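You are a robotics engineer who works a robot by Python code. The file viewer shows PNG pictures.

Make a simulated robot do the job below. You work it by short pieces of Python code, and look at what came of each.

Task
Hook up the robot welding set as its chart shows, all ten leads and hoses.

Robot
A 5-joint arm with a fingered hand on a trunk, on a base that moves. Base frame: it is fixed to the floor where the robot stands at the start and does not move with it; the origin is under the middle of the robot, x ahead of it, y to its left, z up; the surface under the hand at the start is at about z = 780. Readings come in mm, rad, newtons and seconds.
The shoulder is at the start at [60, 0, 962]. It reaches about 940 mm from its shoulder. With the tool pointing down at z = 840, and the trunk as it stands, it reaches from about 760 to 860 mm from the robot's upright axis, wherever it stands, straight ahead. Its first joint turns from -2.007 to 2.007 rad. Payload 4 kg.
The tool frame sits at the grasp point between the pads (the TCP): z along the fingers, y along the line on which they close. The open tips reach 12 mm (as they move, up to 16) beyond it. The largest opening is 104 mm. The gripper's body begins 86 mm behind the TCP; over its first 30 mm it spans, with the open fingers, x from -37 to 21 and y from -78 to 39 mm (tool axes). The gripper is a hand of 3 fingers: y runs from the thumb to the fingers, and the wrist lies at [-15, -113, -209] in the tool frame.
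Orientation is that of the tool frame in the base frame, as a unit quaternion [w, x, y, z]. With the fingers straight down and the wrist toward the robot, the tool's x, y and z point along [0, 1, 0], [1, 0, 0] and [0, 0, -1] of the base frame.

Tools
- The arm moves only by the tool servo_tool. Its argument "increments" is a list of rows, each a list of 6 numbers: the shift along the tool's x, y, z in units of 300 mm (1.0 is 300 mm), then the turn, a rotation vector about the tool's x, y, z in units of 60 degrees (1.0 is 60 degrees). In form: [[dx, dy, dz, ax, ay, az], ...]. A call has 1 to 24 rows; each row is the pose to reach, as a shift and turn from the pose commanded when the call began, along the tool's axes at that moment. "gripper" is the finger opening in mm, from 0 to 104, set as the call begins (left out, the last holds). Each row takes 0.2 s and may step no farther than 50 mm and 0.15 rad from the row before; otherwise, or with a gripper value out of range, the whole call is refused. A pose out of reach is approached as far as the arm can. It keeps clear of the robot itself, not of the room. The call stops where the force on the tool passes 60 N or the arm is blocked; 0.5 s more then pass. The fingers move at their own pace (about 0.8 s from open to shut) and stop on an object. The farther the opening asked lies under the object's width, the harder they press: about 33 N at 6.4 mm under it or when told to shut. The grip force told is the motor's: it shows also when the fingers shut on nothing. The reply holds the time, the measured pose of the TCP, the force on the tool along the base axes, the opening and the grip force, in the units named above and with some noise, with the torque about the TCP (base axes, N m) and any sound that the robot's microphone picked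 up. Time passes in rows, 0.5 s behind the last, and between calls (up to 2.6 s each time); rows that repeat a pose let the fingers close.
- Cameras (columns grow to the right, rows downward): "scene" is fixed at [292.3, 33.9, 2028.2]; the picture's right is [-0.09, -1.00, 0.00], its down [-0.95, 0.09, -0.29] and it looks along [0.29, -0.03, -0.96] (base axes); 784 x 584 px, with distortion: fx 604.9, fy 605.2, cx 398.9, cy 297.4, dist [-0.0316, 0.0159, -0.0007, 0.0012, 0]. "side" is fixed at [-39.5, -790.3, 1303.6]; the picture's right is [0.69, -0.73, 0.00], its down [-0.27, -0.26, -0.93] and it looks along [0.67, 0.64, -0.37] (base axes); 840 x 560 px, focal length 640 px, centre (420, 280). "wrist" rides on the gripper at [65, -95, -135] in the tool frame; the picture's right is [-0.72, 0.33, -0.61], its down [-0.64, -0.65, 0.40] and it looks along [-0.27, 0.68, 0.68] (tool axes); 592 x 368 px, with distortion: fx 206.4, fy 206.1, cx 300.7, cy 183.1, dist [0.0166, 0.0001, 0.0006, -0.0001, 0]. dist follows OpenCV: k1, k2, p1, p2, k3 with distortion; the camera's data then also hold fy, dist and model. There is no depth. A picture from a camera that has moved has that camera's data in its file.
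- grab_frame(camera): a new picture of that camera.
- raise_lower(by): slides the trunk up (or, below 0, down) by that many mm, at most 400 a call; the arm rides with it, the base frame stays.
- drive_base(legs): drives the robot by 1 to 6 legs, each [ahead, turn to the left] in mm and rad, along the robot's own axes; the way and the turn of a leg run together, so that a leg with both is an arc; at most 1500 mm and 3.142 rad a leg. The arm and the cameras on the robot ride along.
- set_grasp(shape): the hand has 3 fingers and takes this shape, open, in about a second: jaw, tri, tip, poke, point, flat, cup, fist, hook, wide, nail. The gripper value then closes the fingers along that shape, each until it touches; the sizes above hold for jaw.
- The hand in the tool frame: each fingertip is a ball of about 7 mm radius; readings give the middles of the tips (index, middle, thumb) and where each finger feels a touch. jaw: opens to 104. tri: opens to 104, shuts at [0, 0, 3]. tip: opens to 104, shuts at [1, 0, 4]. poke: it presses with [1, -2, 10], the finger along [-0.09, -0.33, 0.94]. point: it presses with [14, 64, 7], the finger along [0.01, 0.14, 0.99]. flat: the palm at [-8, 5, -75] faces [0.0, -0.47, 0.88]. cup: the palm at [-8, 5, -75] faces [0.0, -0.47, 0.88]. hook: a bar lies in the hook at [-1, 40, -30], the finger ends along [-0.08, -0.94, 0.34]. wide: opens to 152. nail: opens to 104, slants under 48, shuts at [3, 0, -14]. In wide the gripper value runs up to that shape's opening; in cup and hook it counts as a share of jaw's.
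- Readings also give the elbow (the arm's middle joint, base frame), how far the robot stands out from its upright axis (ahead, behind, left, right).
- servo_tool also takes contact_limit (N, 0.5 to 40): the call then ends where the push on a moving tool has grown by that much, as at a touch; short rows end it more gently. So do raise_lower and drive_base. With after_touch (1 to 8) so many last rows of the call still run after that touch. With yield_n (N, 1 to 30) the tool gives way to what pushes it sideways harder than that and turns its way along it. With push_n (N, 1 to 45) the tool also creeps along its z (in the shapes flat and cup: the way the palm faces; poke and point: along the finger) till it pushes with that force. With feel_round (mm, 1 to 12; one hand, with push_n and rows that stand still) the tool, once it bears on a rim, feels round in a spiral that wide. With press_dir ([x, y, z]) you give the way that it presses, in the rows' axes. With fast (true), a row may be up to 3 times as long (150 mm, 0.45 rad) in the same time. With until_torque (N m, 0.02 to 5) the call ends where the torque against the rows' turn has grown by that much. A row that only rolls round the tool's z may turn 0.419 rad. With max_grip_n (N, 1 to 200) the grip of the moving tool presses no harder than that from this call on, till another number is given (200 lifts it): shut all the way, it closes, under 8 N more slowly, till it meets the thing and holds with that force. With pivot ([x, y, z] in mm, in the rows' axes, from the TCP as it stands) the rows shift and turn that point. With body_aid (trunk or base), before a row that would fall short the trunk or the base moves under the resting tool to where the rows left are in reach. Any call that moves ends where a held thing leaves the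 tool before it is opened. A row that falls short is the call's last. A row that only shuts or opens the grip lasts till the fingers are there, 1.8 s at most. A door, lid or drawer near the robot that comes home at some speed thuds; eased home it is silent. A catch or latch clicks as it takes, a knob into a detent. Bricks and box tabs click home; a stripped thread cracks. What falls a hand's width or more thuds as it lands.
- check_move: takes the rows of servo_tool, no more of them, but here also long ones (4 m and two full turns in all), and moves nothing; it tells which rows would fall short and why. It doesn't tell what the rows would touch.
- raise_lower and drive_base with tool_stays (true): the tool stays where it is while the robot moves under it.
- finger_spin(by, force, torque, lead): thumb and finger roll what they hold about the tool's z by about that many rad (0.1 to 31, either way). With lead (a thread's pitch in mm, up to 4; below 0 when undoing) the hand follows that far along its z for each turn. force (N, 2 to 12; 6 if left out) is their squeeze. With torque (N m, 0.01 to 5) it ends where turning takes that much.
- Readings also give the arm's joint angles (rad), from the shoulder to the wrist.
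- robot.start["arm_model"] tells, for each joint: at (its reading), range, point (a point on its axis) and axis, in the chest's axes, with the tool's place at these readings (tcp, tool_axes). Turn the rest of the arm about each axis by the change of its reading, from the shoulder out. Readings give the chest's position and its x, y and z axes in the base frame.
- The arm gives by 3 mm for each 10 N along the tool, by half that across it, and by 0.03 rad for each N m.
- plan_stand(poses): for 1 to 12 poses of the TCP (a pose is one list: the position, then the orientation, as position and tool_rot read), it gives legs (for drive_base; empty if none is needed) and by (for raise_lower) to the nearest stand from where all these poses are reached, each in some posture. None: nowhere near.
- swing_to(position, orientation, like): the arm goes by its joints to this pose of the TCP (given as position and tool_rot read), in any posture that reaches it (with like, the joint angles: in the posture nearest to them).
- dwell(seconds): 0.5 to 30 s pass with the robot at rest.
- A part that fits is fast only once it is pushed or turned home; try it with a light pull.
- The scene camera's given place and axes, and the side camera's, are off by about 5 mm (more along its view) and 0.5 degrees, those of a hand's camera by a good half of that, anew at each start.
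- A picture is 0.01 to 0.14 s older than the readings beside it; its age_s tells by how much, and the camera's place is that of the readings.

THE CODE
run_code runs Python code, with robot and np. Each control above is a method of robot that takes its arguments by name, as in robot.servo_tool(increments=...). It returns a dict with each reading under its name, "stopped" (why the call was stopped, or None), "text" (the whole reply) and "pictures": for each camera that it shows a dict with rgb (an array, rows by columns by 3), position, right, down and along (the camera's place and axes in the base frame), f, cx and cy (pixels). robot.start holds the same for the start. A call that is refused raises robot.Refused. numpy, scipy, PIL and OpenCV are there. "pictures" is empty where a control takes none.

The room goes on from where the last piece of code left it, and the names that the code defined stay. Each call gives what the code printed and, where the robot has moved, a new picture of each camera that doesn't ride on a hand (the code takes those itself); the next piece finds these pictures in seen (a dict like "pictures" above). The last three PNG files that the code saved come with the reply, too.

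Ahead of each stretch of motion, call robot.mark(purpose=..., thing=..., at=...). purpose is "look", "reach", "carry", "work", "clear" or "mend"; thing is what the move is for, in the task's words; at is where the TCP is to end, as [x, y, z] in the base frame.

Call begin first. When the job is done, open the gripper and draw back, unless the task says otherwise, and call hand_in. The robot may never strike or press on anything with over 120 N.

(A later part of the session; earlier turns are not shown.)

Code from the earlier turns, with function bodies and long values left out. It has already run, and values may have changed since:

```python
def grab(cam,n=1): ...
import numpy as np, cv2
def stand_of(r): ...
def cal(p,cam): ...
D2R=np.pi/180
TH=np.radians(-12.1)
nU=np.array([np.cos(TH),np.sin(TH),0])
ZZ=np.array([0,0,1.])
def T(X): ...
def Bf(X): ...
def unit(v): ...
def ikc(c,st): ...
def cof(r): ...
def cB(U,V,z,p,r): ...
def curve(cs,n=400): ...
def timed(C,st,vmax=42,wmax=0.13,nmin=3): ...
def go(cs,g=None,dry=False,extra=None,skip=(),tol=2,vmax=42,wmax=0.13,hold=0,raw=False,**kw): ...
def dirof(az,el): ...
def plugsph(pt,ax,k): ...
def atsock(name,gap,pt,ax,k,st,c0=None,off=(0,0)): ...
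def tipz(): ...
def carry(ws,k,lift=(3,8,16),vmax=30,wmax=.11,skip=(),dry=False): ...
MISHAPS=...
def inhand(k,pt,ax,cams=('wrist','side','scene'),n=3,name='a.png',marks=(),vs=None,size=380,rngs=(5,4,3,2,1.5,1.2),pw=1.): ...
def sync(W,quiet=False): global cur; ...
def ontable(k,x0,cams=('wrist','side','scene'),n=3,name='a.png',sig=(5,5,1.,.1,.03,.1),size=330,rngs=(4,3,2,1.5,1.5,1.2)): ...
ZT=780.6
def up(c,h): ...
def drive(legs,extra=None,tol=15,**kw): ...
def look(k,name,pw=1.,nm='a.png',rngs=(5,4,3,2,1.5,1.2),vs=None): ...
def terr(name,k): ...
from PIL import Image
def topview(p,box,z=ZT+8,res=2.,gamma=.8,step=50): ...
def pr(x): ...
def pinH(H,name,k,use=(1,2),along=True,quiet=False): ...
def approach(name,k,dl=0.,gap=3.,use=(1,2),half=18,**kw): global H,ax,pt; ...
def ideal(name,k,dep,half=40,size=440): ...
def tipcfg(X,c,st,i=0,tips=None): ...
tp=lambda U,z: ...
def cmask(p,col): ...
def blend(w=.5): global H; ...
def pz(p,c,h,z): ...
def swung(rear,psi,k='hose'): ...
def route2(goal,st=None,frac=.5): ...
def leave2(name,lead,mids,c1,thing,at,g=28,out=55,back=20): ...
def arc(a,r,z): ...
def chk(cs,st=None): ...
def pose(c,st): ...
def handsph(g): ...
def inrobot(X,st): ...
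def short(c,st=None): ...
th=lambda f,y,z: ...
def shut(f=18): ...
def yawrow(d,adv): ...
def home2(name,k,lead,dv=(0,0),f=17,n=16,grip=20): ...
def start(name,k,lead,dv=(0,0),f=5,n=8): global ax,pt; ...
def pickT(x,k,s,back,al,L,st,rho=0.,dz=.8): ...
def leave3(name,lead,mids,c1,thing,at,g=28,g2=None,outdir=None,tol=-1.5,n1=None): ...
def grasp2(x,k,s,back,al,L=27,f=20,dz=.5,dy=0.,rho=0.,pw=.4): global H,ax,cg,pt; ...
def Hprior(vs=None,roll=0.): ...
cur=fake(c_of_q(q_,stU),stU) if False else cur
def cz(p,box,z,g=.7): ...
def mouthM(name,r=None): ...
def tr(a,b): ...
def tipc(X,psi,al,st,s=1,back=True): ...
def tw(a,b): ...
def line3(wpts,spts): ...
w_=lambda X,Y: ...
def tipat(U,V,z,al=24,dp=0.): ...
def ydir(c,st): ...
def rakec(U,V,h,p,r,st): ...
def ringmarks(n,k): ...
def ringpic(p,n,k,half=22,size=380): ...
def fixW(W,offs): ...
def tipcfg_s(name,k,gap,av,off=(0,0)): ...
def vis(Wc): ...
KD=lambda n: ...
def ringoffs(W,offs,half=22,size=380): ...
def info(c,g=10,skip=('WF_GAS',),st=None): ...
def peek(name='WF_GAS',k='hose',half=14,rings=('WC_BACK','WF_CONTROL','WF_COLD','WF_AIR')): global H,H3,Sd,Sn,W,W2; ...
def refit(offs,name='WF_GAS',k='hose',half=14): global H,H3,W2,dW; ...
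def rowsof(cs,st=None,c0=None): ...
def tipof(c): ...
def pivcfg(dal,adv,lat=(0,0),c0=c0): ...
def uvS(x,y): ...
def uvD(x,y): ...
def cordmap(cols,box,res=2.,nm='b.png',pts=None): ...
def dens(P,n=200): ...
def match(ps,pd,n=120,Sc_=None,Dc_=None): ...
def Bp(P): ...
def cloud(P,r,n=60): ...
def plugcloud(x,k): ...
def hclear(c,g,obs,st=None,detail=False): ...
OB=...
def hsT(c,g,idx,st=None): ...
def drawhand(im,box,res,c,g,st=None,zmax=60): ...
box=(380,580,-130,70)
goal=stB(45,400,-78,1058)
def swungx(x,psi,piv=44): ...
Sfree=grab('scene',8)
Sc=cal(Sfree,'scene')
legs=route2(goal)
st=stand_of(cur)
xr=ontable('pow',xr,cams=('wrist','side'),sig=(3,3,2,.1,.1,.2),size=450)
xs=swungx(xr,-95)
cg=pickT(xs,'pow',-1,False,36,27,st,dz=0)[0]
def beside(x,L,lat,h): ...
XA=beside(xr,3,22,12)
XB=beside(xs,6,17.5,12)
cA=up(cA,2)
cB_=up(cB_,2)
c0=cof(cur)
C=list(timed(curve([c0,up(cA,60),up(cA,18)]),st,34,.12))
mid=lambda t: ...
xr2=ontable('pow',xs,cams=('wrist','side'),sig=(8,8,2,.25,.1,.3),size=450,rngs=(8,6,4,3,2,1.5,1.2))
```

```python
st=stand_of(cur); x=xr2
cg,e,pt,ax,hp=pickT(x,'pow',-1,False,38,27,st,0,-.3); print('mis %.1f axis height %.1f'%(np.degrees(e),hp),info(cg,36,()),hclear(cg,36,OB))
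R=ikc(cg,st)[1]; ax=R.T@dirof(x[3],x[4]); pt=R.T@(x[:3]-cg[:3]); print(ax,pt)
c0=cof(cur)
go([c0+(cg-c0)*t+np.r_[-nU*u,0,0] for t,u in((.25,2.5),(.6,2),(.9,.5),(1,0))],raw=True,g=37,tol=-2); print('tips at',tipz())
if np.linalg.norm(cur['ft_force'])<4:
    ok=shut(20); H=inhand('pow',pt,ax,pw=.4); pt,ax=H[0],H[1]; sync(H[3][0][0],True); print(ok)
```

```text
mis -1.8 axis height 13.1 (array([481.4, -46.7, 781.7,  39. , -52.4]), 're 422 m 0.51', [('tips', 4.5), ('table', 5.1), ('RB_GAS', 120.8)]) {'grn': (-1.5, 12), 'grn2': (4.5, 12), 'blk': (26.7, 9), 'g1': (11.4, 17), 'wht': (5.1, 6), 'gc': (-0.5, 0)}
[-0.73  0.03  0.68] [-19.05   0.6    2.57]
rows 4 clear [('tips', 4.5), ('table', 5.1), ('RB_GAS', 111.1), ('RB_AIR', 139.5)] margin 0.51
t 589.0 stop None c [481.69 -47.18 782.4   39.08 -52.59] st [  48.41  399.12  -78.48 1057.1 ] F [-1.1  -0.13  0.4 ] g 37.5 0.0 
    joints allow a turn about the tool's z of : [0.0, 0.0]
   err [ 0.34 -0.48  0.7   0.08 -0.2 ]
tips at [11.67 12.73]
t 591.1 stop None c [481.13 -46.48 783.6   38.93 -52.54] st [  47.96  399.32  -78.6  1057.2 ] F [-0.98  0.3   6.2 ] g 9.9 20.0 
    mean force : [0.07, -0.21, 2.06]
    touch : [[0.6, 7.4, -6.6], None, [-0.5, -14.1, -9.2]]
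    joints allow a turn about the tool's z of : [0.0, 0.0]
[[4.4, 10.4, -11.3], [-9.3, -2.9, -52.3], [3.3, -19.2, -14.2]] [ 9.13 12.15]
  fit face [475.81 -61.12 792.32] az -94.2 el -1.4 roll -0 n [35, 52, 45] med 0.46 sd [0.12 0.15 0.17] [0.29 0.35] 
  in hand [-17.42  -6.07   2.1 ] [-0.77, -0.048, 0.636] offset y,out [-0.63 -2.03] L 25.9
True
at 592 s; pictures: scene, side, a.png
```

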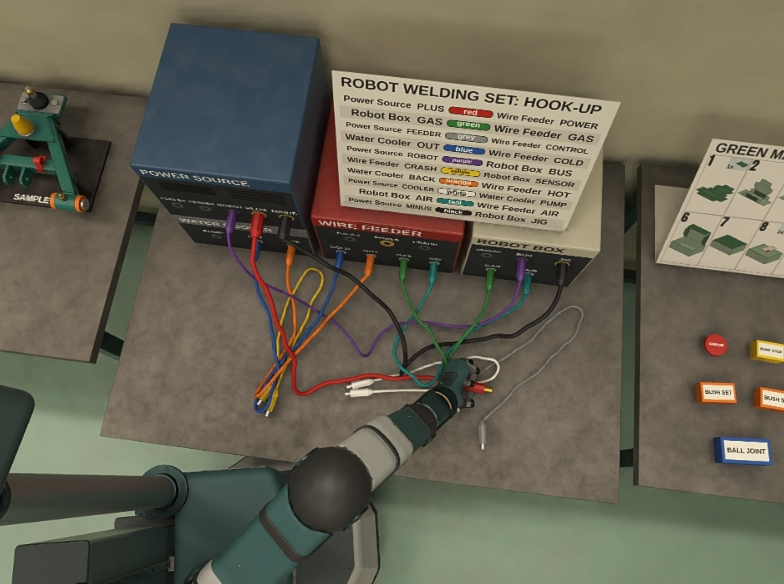

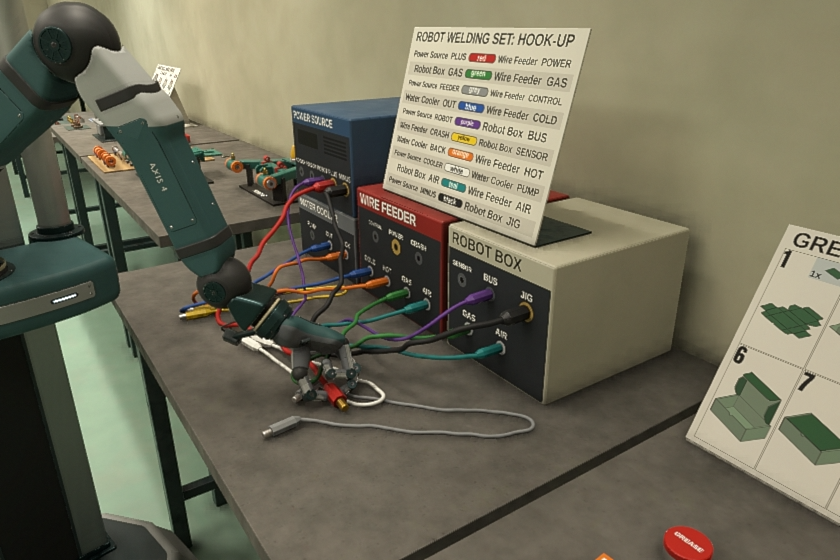

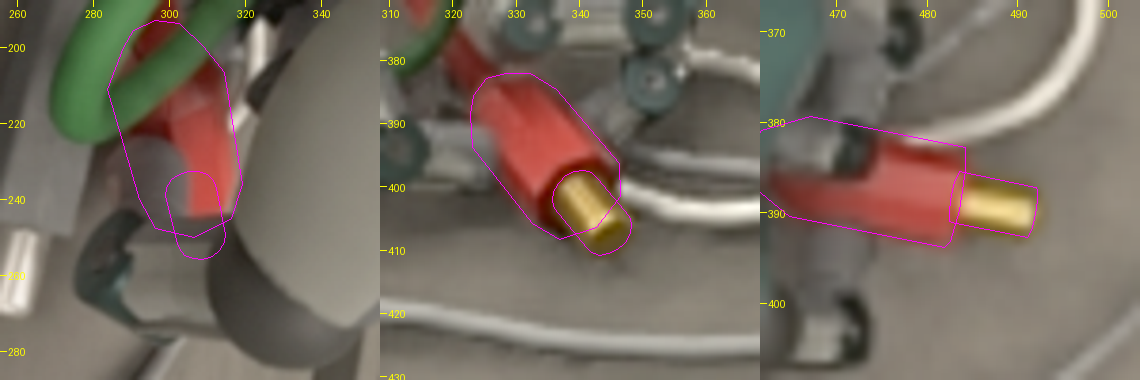

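```python
c0=cof(cur); st=stand_of(cur)
a25=unit(np.array([-np.cos(27*D2R),0,np.sin(27*D2R)])); pinR=pt-ax*25.9
cI=atsock('WF_POWER',16,pinR+a25*26,a25,'pow',st); print(info(cI,12,()))
robot.mark(purpose='carry',thing='red lead to Wire Feeder POWER',at=cI[:3].tolist())
w1=c0+np.r_[Bf([-30,-2,19]),0,0]; w2=c0+np.r_[Bf([-72,0,27]),0.03,0]; w3=c0+np.r_[Bf([-85,12,55]),.08,0]
carry([w1,w2,w3],'pow',lift=(3,8,14),vmax=22)
H=inhand('pow',pt,ax,pw=.4); pt,ax=H[0],H[1]; print(cur['fingertips'])
```

```text
(array([ 670.8,  165. ,  904.3,   68.2, -120.3]), 're 546 m 0.80', [('WF_HOT', 41.2), ('WF', 41.8), ('WF_GAS', 67.1)])
rows 10 clear [('table', 3.9), ('tips', 8.9), ('RB_GAS', 127.1), ('WF_AIR', 140.2)] margin 0.29
t 594.1 stop None c [397.97 -36.39 835.8   43.29 -52.47] st [  48.41  399.12  -78.48 1057.1 ] F [ 0.33  0.38 -1.1 ] g 8.5 20.0 
    touch : [[1.3, 6.9, -7.9], None, [1.6, -13.5, -7.4]]
    joints allow a turn about the tool's z of : [0.0, 0.0]
   err [ 0.77 -2.11 -2.38 -0.42  0.04]
  fit face [389.52 -50.85 843.34] az -102.6 el -3.6 roll 11 n [60, 56, 47] med 0.75 sd [0.11 0.14 0.14] [0.29 0.34] 
  in hand [-16.94  -6.2    2.72] [-0.769, -0.098, 0.631] offset y,out [-0.09 -1.54] L 25.3
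[[2.9, 11.6, -10.8], [-8.9, -2.1, -57.6], [4.1, -19.0, -13.3]]
at 594 s; pictures: scene, side, a.png
```

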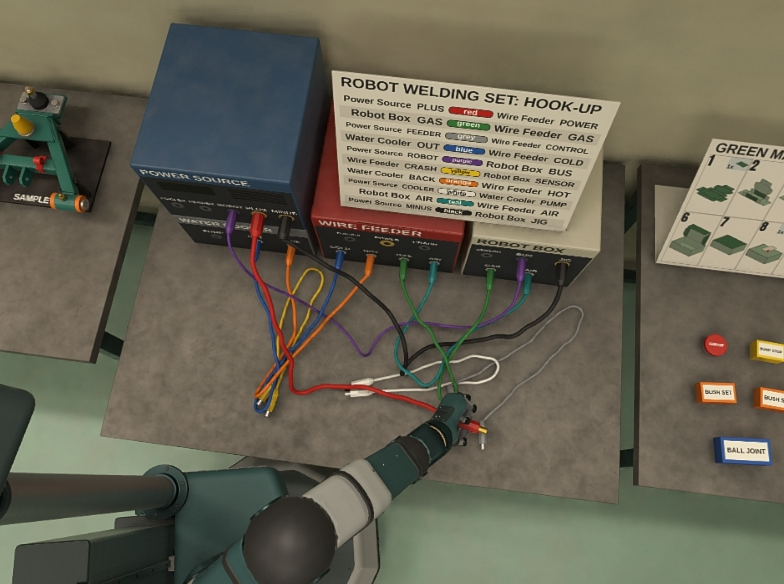

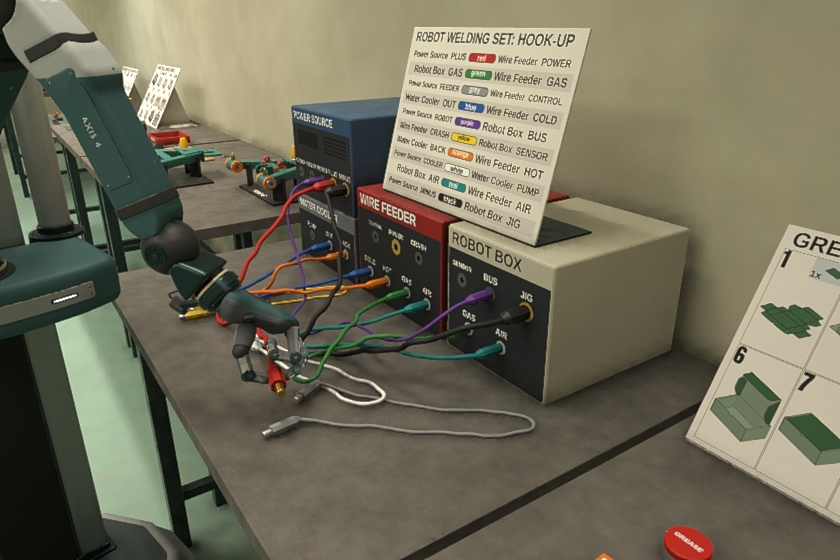

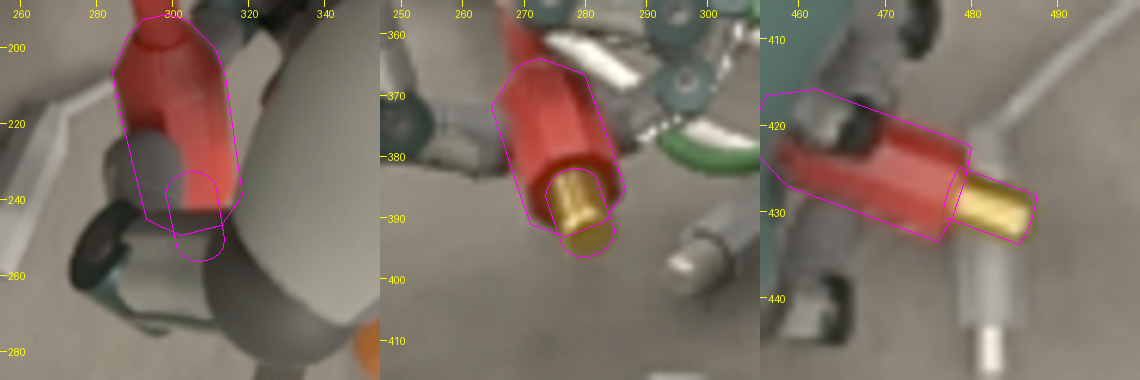

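```python
Sn=grab('scene',6); Sd=grab('side',6); Sc=cal(Sn,'scene'); Dc=cal(Sd,'side')
cz(Sn,(220,200,460,420),4,.7).save('a.png'); cz(Sd,(220,170,440,370),4.5,.7).save('b.png')
```

```text
Traceback (most recent call last):
  File "code306", line 2, in <module>
    cz(Sn,(220,200,460,420),4,.7).save('a.png'); cz(Sd,(220,170,440,370),4.5,.7).save('b.png')
                                                 ~~^^^^^^^^^^^^^^^^^^^^^^^^^^^^^
  File "code189", line 3, in cz
    im=Image.fromarray((255*(np.asarray(p['rgb'])/255.)**g).astype(np.uint8)).crop(box); return im.resize((im.width*z,im.height*z),Image.BICUBIC)
                                                                                                ~~~~~~~~~^^^^^^^^^^^^^^^^^^^^^^^^^^^^^^^^^^^^^^^^
TypeError: 'float' object cannot be interpreted as an integer
at 594 s; pictures: a.png
```

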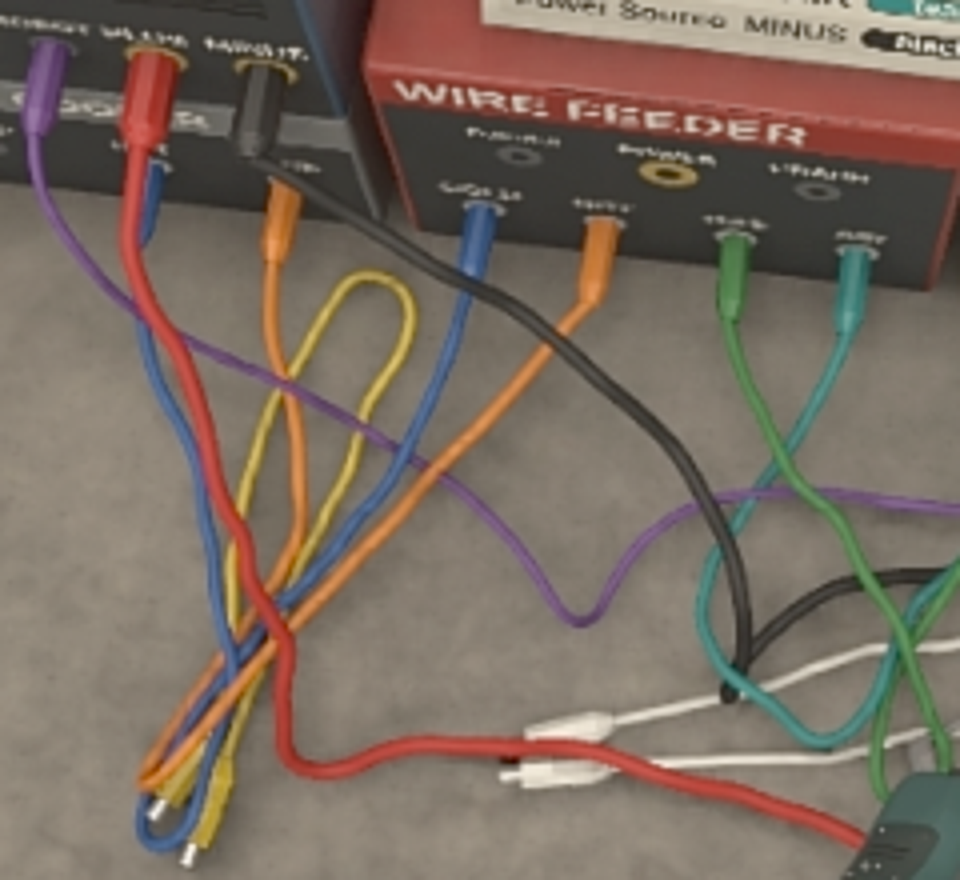

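```python
cz(Sd,(220,170,440,370),5,.7).save('b.png')
```

```text
at 594 s; pictures: b.png
```

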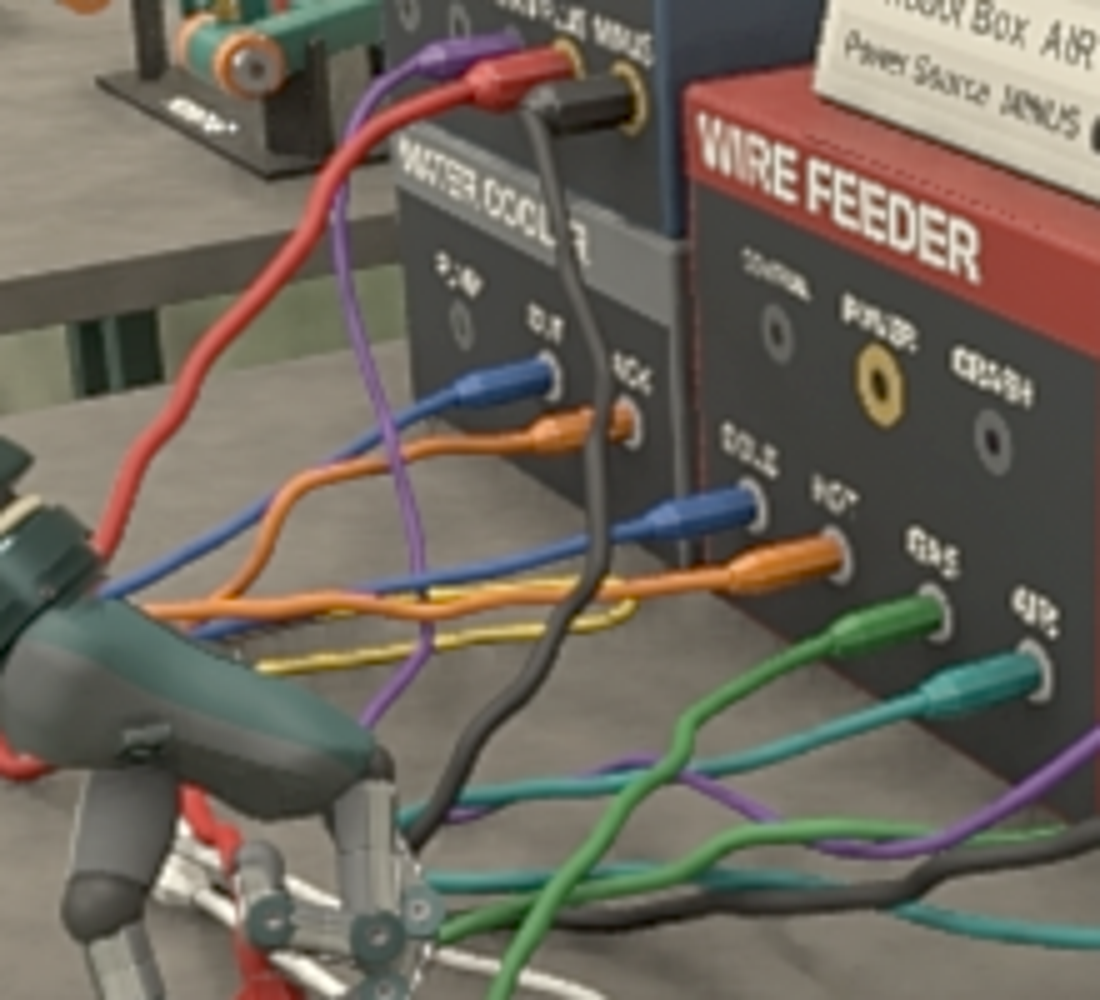

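```python
def zS(pts,x0,y0,z): return [(x0+x/z-.5,y0+y/z-.5) for x,y in pts]
bk1=match(zS([(252,160),(320,200),(400,248),(510,305),(600,380),(670,440),(720,520),(742,590),(743,650)],220,200,4),zS([(530,105),(548,170),(565,250),(597,350),(597,450),(597,560),(560,620),(530,680),(470,745),(415,835)],220,170,5))
print(bk1[::10].round(0))
BK1=cloud(bk1[:,:3],5,100)
st=stand_of(cur); c0=cof(cur)
cI=atsock('WF_POWER',14,pt,ax,'pow',st); print(info(cI,12,()),hclear(cI,22,{'blk':BK1}))
for al in (39,30,20):
    a=unit(np.array([-np.cos(al*D2R),-.09,np.sin(al*D2R)])); p_=(pt-ax*25.3)+a*25.3
    for gap in (14,-18):
        c=atsock('WF_POWER',gap,p_,a,'pow',st); print(al,gap,info(c,12,('WF_POWER',)),hclear(c,22,{'blk':BK1}))
```

```text
[[676. 359. 990.   2.]
 [687. 367. 960.   1.]
 [680. 344. 951.   0.]
 [667. 316. 948.   0.]
 [668. 306. 927.   0.]
 [669. 296. 906.   0.]
 [654. 264. 917.   0.]
 [639. 234. 928.   0.]
 [625. 210. 917.   0.]
 [612. 185. 904.   0.]
 [597. 160. 892.   0.]
 [581. 142. 878.   0.]
 [558. 123. 871.   1.]
 [541. 114. 858.   0.]
 [519. 107. 848.   1.]
 [503. 105. 832.   1.]]
(array([ 674.7,  165.8,  907. ,   62.9, -134.7]), 're 520 m 0.65', [('WF_HOT', 39.5), ('WF', 46.2), ('WF_GAS', 65.2)]) {'blk': (-8.8, 29)}
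39 14 (array([ 674.6,  165.7,  907. ,   62.8, -134. ]), 're 521 m 0.66', [('WF_HOT', 39.6), ('WF', 46.5), ('WF_GAS', 65.4)]) {'blk': (-8.6, 29)}
39 -18 (array([ 706.6,  165.7,  907. ,   62.9, -133.3]), 're 552 m 0.67', [('WF', 14.5), ('WF_HOT', 39.6), ('WF_GAS', 65.4)]) {'blk': (-10.3, 35)}
30 14 (array([ 673.2,  165.4,  905.7,   69.4, -126.5]), 're 549 m 0.79', [('WF_HOT', 42.0), ('WF', 43.9), ('WF_GAS', 67.7)]) {'blk': (-9.2, 11)}
30 -18 (array([ 705.2,  165.3,  905.7,   69.4, -125.8]), 're 580 m 0.79', [('WF', 11.9), ('WF_HOT', 42.1), ('chart', 62.0)]) {'blk': (1.4, 35)}
20 14 (array([ 671.2,  165.2,  904.5,   77.1, -119.1]), 're 583 m 0.80', [('WF', 40.4), ('WF_HOT', 44.6), ('WF_GAS', 69.1)]) {'blk': (-8.1, 11)}
20 -18 (array([ 703.2,  165.1,  904.5,   77.1, -118.5]), 're 614 m 0.78', [('WF', 8.4), ('WF_HOT', 44.6), ('chart', 45.2)]) {'blk': (13.1, 12)}
at 594 s; pictures: none, as the robot has not moved
```

```python
ws=[cB(425,25,895,49,-68),cB(515,100,935,57,-103),cB(625,140,945,62,-128),cI+np.r_[Bf([-8,-10,20]),0,0],cI]
C=timed(curve([c0]+ws),st,34,.12)
print([hclear(c,22,{'b':BK1})['b'] for c in C])
robot.mark(purpose='carry',thing='red lead to Wire Feeder POWER',at=cI[:3].tolist())
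go(list(C),raw=True,extra=plugsph(pt,ax,'pow'),tol=0)
H3=H=look('pow','WF_POWER',pw=.4); print(cur['fingertips'])
```

```text
[(109.0, 11), (98.8, 10), (86.5, 9), (76.7, 9), (69.9, 9), (65.2, 7), (58.9, 6), (54.6, 6), (53.0, 6), (51.8, 6), (47.4, 6), (44.5, 6), (42.3, 6), (33.2, 6), (21.4, 6), (12.2, 6), (2.7, 7), (-9.9, 9), (-8.2, 10), (-8.8, 29)]
rows 20 clear [('WF', 13.2), ('WF_HOT', 41.0), ('table', 59.5), ('tips', 64.7)] margin 0.27
t 598.4 stop None c [ 669.84  166.71  907.8    62.99 -134.89] st [  48.73  399.08  -78.48 1057.1 ] F [-0.17 -0.14 -0.1 ] g 7.8 20.2 
    touch : [[1.3, 6.7, -7.9], None, [2.0, -13.6, -8.4]]
    joints allow a turn about the tool's z of : [0.0, 0.0]
   err [-4.82  0.93  0.82  0.13 -0.22]
  rings ['WF_CRASH'] shift [-0.2  -0.72 -0.05] [-0.01 -0.04  0.02] res 0.05
  fit face [685.11 170.22 916.38] az -1.9 el -2.7 roll -49 n [47, 56, 40] med 0.53 sd [0.16 0.12 0.15] [0.25 0.35] 
  in hand [-14.66  -6.83   1.96] [-0.737, -0.08, 0.671] offset y,out [-1.35 -1.84] L 23.0
  tip-socket [-18.94  -0.07  -0.45] ang [-1.66 -2.67]
[[2.9, 11.6, -10.8], [-8.8, -1.5, -59.1], [4.1, -19.0, -13.3]]
at 598 s; pictures: scene, side, a.png
```

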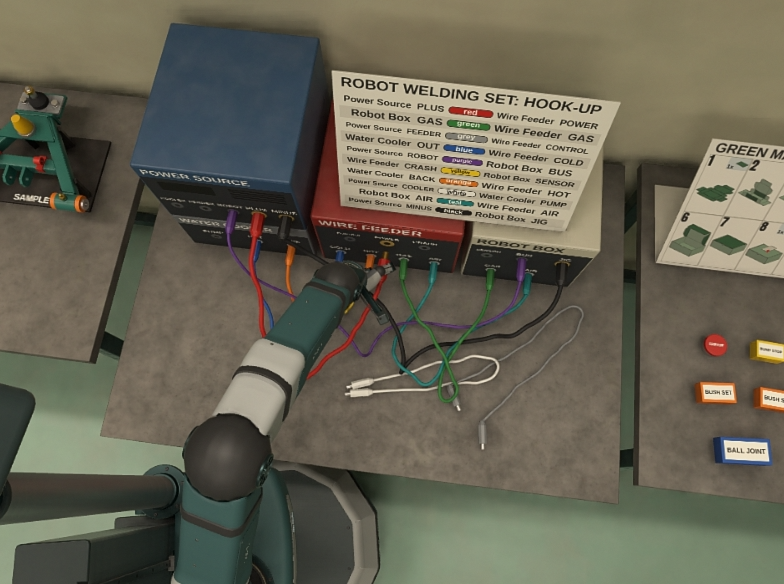

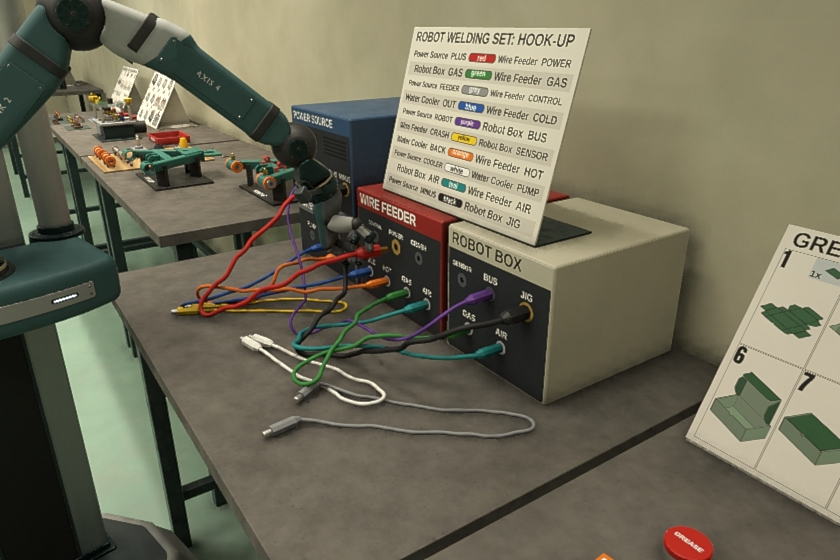

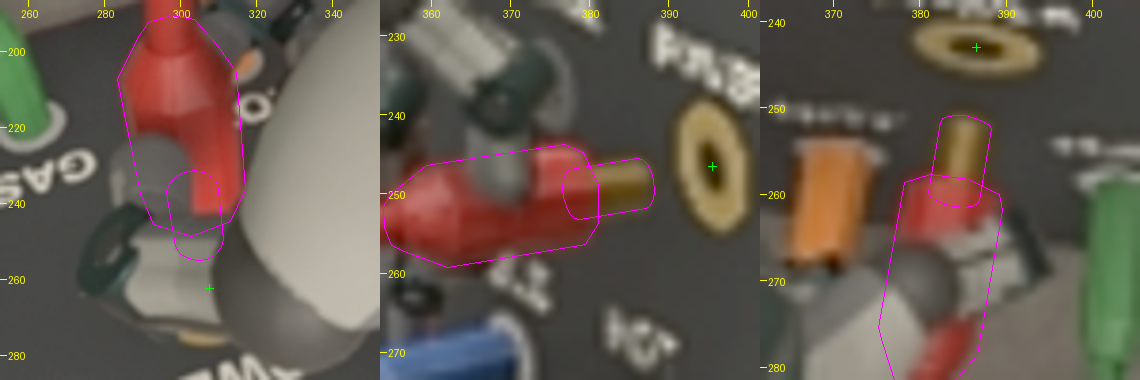

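```python
sync(H3[3][0][0]); H3=H=look('pow','WF_POWER',pw=.4,nm=None); sync(H3[3][0][0],True); H=pinH(H3,'WF_POWER','pow'); H=blend(.5)
e=approach('WF_POWER','pow',0,gap=3); print(e, terr('WF_POWER','pow'))
```

```text
sync [ 2.07  0.7  -0.54]
  rings ['WF_CRASH'] shift [-0.21 -0.72 -0.05] [-0.01 -0.04  0.02] res 0.05
  fit face [685.08 170.21 916.42] az -1.8 el -2.6 roll -49 n [53, 56, 40] med 0.50 sd [0.17 0.12 0.15] [0.25 0.34] 
  in hand [-14.65  -6.87   1.93] [-0.737, -0.08, 0.671] offset y,out [-1.39 -1.83] L 23.0
  tip-socket [-18.97  -0.06  -0.39] ang [-1.61 -2.64]
  stripe [-0.08 -0.11 -0.04  0.08  0.19] th -70
  stripe [ 0.02 -0.06 -0.07  0.01  0.1 ] th -5
  pin shift [-0.    0.   -0.01]
  pin total shift [-0.   -0.27  0.08]
  tip-socket [-18.97  -0.33  -0.31] ang [-1.61 -2.64]
rows 5 clear [('WF', 34.0), ('WF_HOT', 39.0), ('WF_GAS', 64.0), ('WF_COLD', 68.7)] margin 0.62
t 599.6 stop None c [ 687.84  166.69  909.3    60.06 -136.25] st [  48.73  399.08  -78.48 1057.1 ] F [0.49 0.1  0.1 ] g 7.8 20.0 
    touch : [[2.5, 6.8, -8.7], None, [1.5, -14.0, -7.7]]
    joints allow a turn about the tool's z of : [0.0, 0.0]
   err [-0.52  0.24  3.06 -0.04  0.09]
  rings ['WF_CRASH', 'RB_SENSOR'] shift [-0.28 -0.29 -0.12] [ 0.01 -0.03  0.02] res 0.02
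  fit face [702.41 170.07 917.42] az -1.0 el 1.4 roll -50 n [61, 41, 26] med 0.36 sd [0.15 0.13 0.2 ] [0.25 0.47] 
  in hand [-15.33  -6.96   2.7 ] [-0.739, -0.104, 0.666] offset y,out [-0.81 -1.62] L 24.1
  tip-socket [-1.62  0.13  1.88] ang [-0.78  1.36]
  stripe [ 0.08 -0.    0.06  0.24 -0.33] th -67
  stripe [-0.11 -0.03  0.1   0.16  0.02] th -4
  pin shift [-0.   -0.03  0.  ]
  pin total shift [ 0.01 -0.21 -0.62]
  tip-socket [-1.61 -0.08  1.26] ang [-0.78  1.36]
[-1.61 -0.08  1.26] [-1.61 -0.08  1.26]
at 600 s; pictures: scene, side, a.png
```

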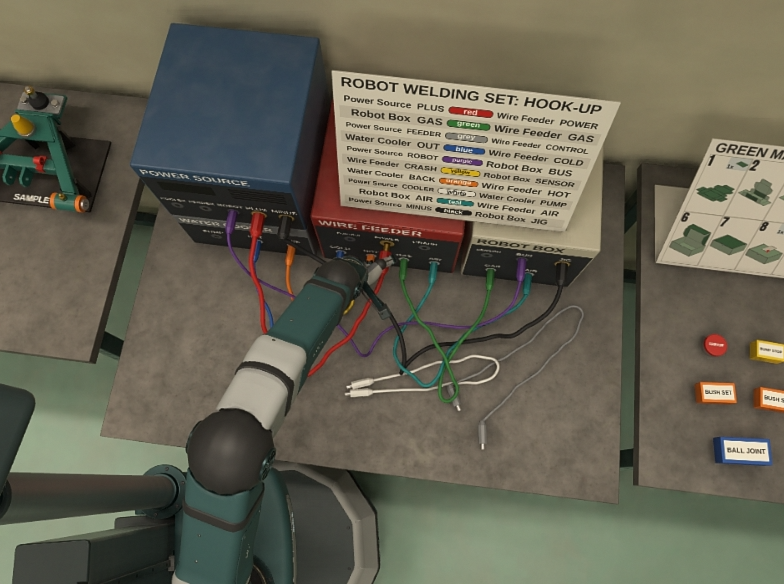

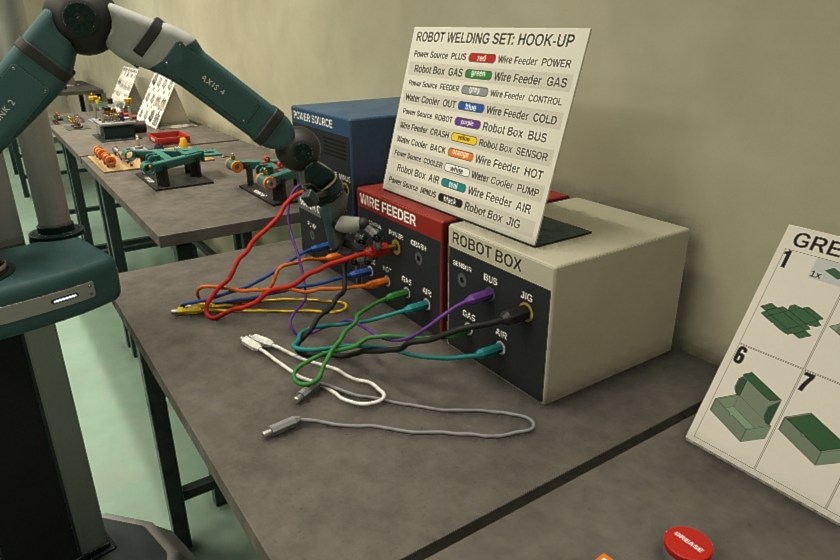

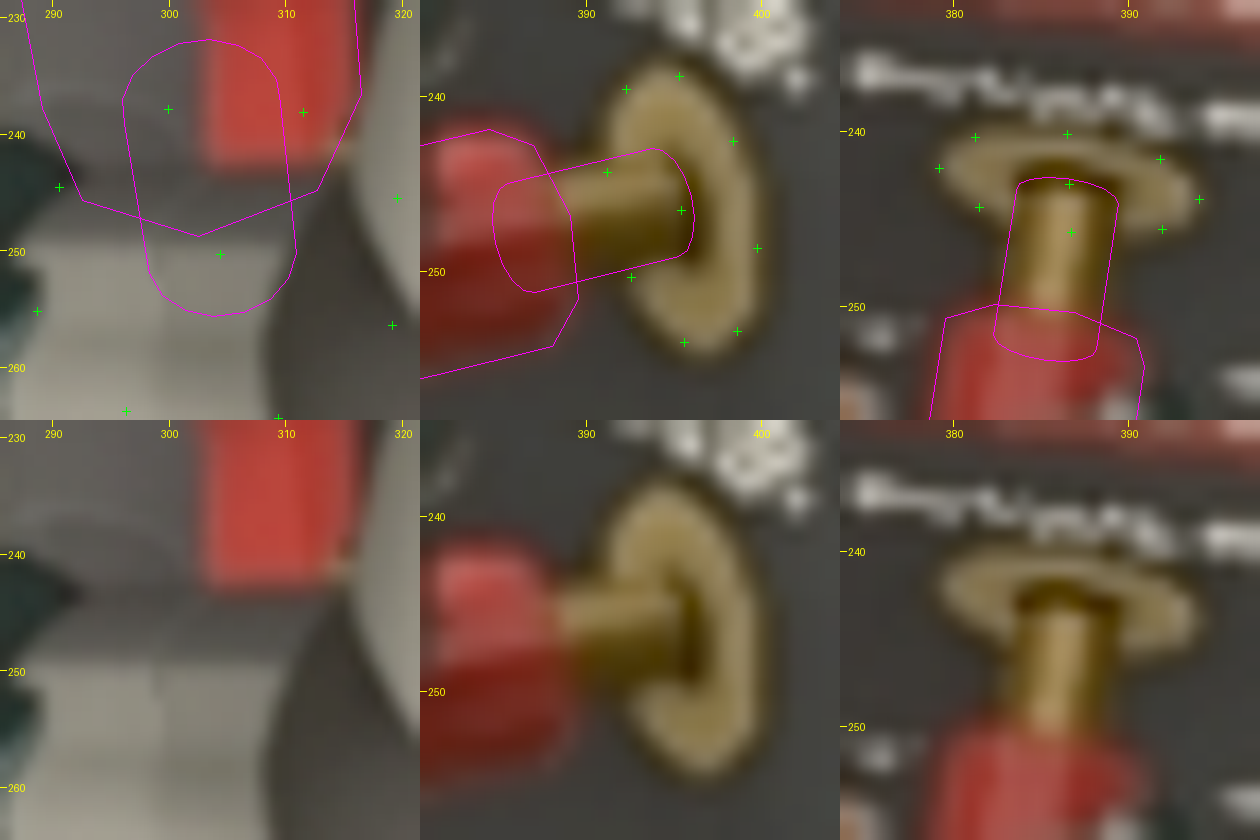

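```python
e=start('WF_POWER','pow','red',dv=(0,-1.2),f=6); ideal('WF_POWER','pow',e[0]); print(mouthM('WF_POWER'))
```

```text
t 600.2 stop None c [ 688.41  166.4   905.8    60.12 -136.14] st [  48.73  399.08  -78.48 1057.1 ] F [-0.04  0.2  -0.5 ] g 7.8 20.1 
    touch : [[2.1, 7.4, -9.2], None, [1.4, -13.6, -7.8]]
    joints allow a turn about the tool's z of : [0.0, 0.0]
t 602.0 stop None c [ 696.7   167.36  906.5    59.97 -136.04] st [  48.12  399.05  -78.48 1057.1 ] F [-5.22  0.01 -1.2 ] g 7.8 20.6 
    touch : [[2.8, 8.5, -9.0], None, [2.0, -14.1, -7.9]]
    joints allow a turn about the tool's z of : [0.0, 0.0]
from [-1.61 -0.08  1.26] to [6.12 0.74 0.41] F -5.2
(array([-5.22,  0.01, -1.2 ]), array([-0.  , -0.06, -0.06]))
at 602 s; pictures: scene, side, a.png
```

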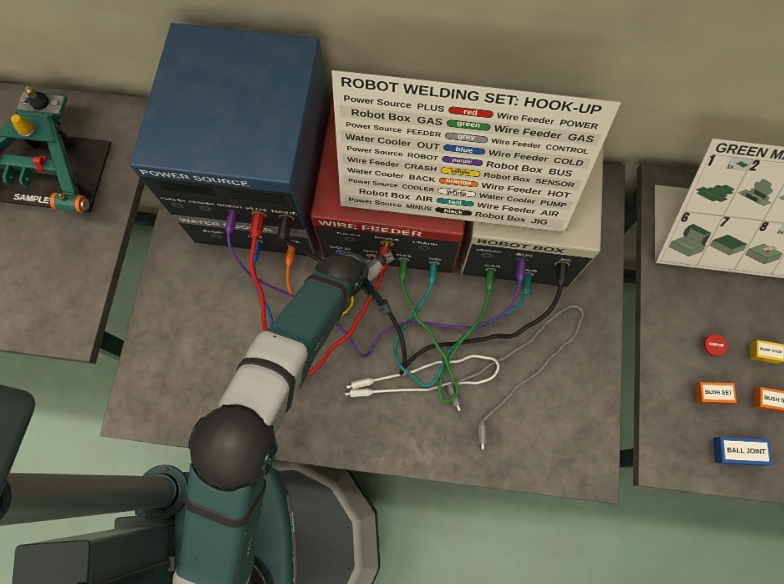

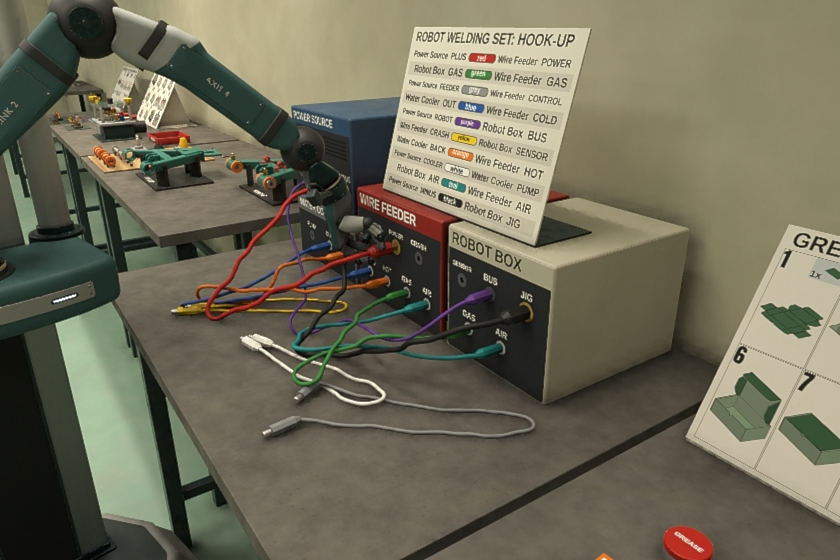

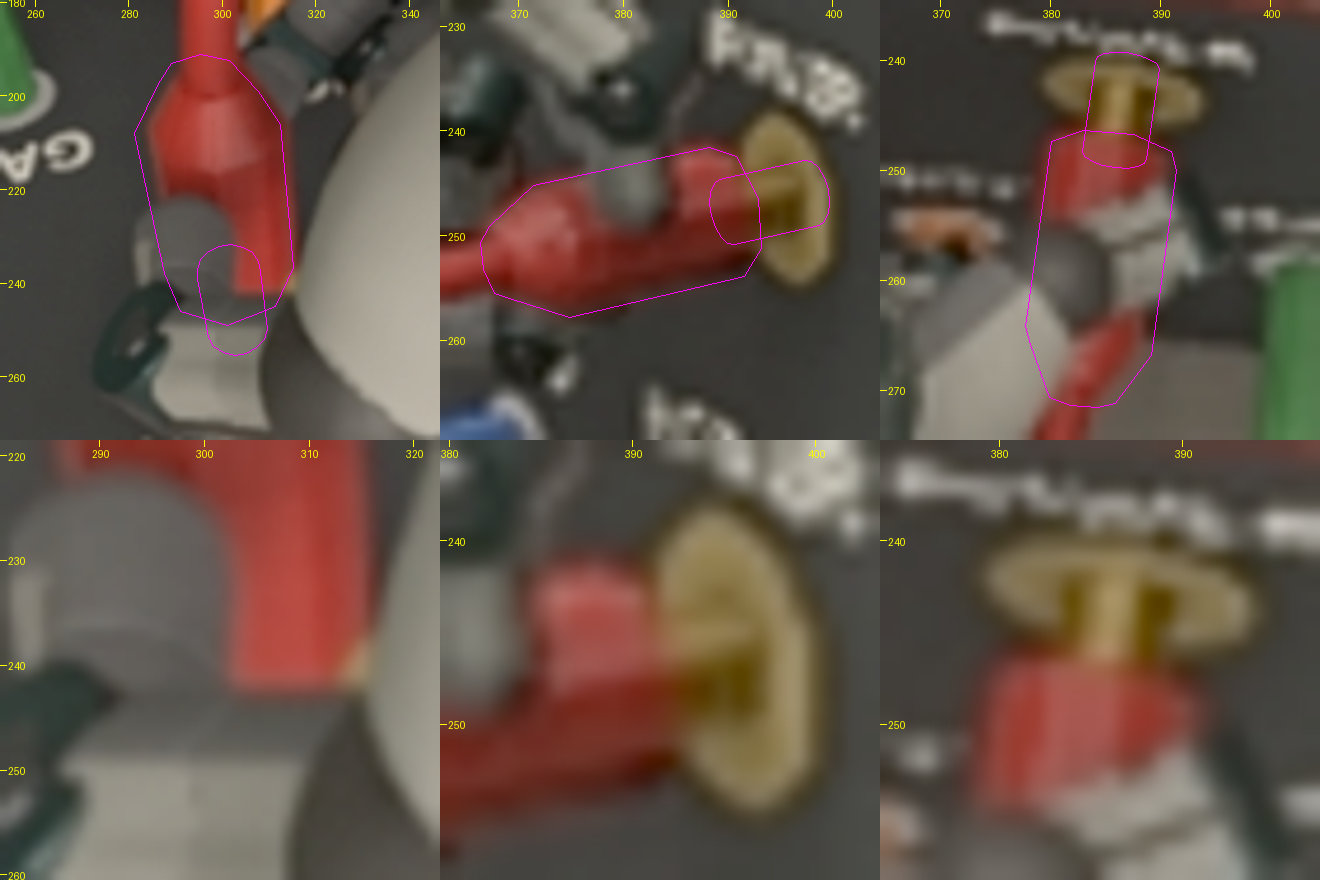

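```python
ok=home2('WF_POWER','pow','red',(-1.,-.5),f=30,n=15,grip=37); print(ok,mouthM('WF_POWER'))
ideal('WF_POWER','pow',18.3)
```

```text
t 605.3 stop None c [ 711.6   168.92  907.1    60.64 -136.09] st [  46.11  399.85  -78.6  1057.5 ] F [-29.41  -2.11   2.1 ] g 7.6 32.4 
    mean force : [-25.87, 4.21, 0.68]
    touch : [[1.9, 7.3, -7.3], None, [9.2, -12.7, -10.5]]
    joints allow a turn about the tool's z of : [0.0, 0.0]
depth [21.32  2.38  0.26] [[3.3, 10.6, -11.2], [-8.8, -1.5, -59.1], [11.0, -17.5, -14.5]]
False (array([-29.41,  -2.11,   2.1 ]), array([-0.06,  0.33,  0.2 ]))
at 605 s; pictures: scene, side, a.png
```

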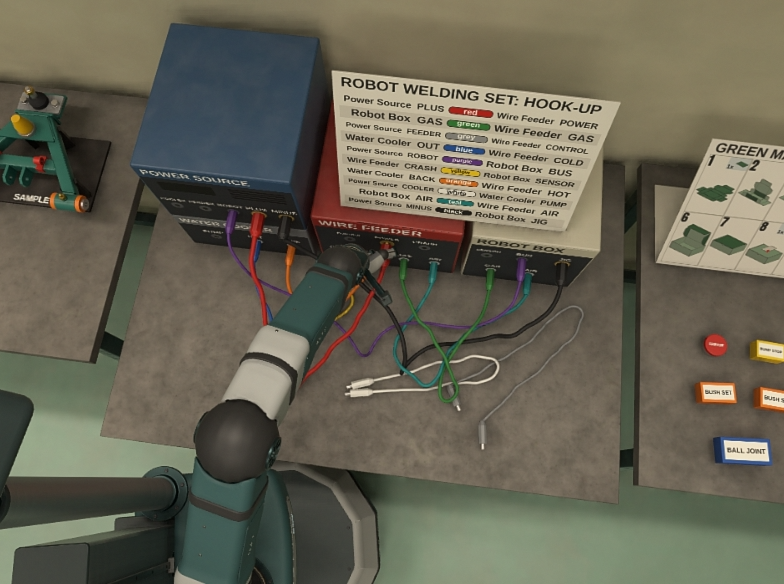

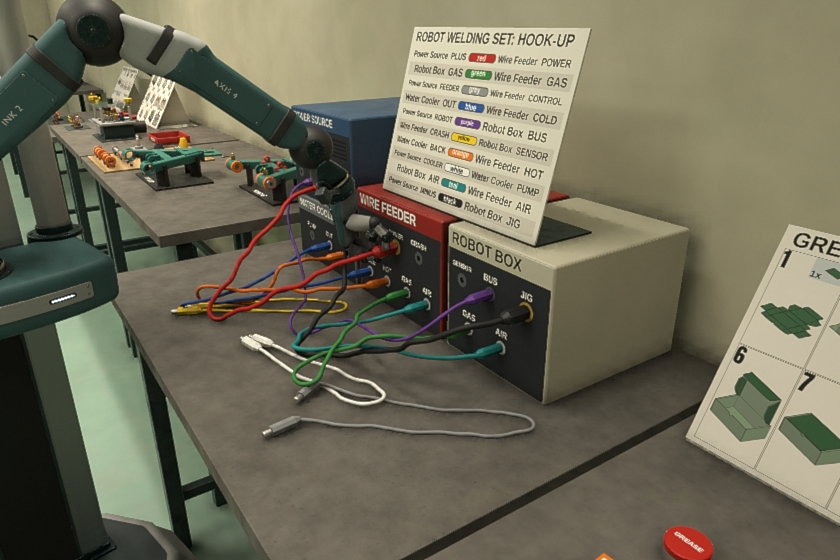

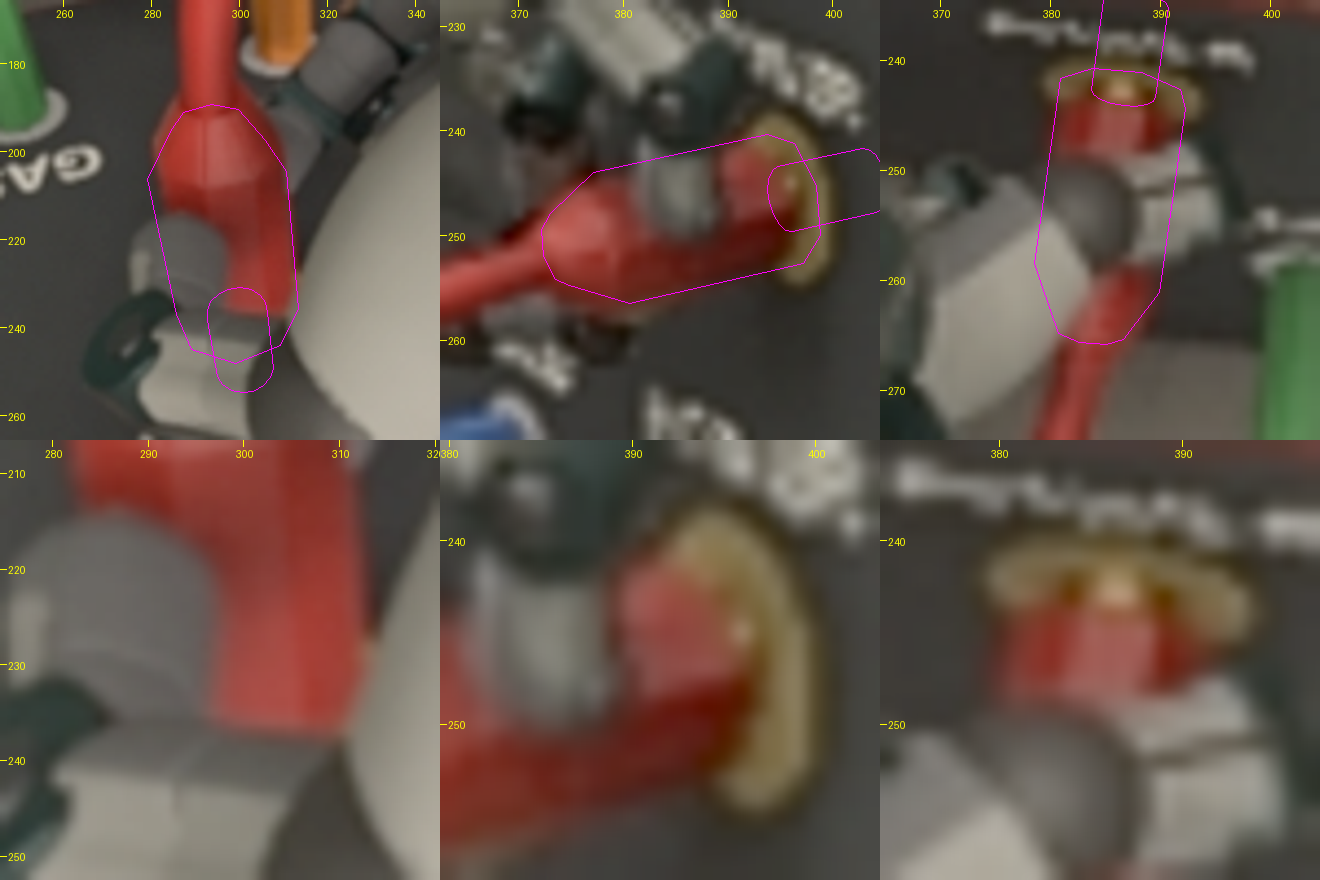

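```python
ok=home2('WF_POWER','pow','red',(-2.,2.8),f=31,n=9,grip=38); print(ok,mouthM('WF_POWER'))
ideal('WF_POWER','pow',18.3)
```

```text
t 607.2 stop None c [ 716.5   168.02  908.3    60.86 -136.15] st [  46.3   399.89  -78.6  1057.5 ] F [-30.35   0.35  -3.3 ] g 6.9 32.9 
    mean force : [-29.25, 6.44, -2.79]
    touch : [[1.6, 7.8, -7.1], None, [10.1, -12.7, -11.4]]
    joints allow a turn about the tool's z of : [0.0, 0.0]
    heard : snap
depth [26.25  1.54  1.35] [[2.4, 11.5, -10.9], [-8.8, -1.5, -59.1], [12.1, -16.6, -14.5]]
True (array([-30.35,   0.35,  -3.3 ]), array([0.01, 0.27, 0.16]))
at 607 s; pictures: scene, side, a.png
```

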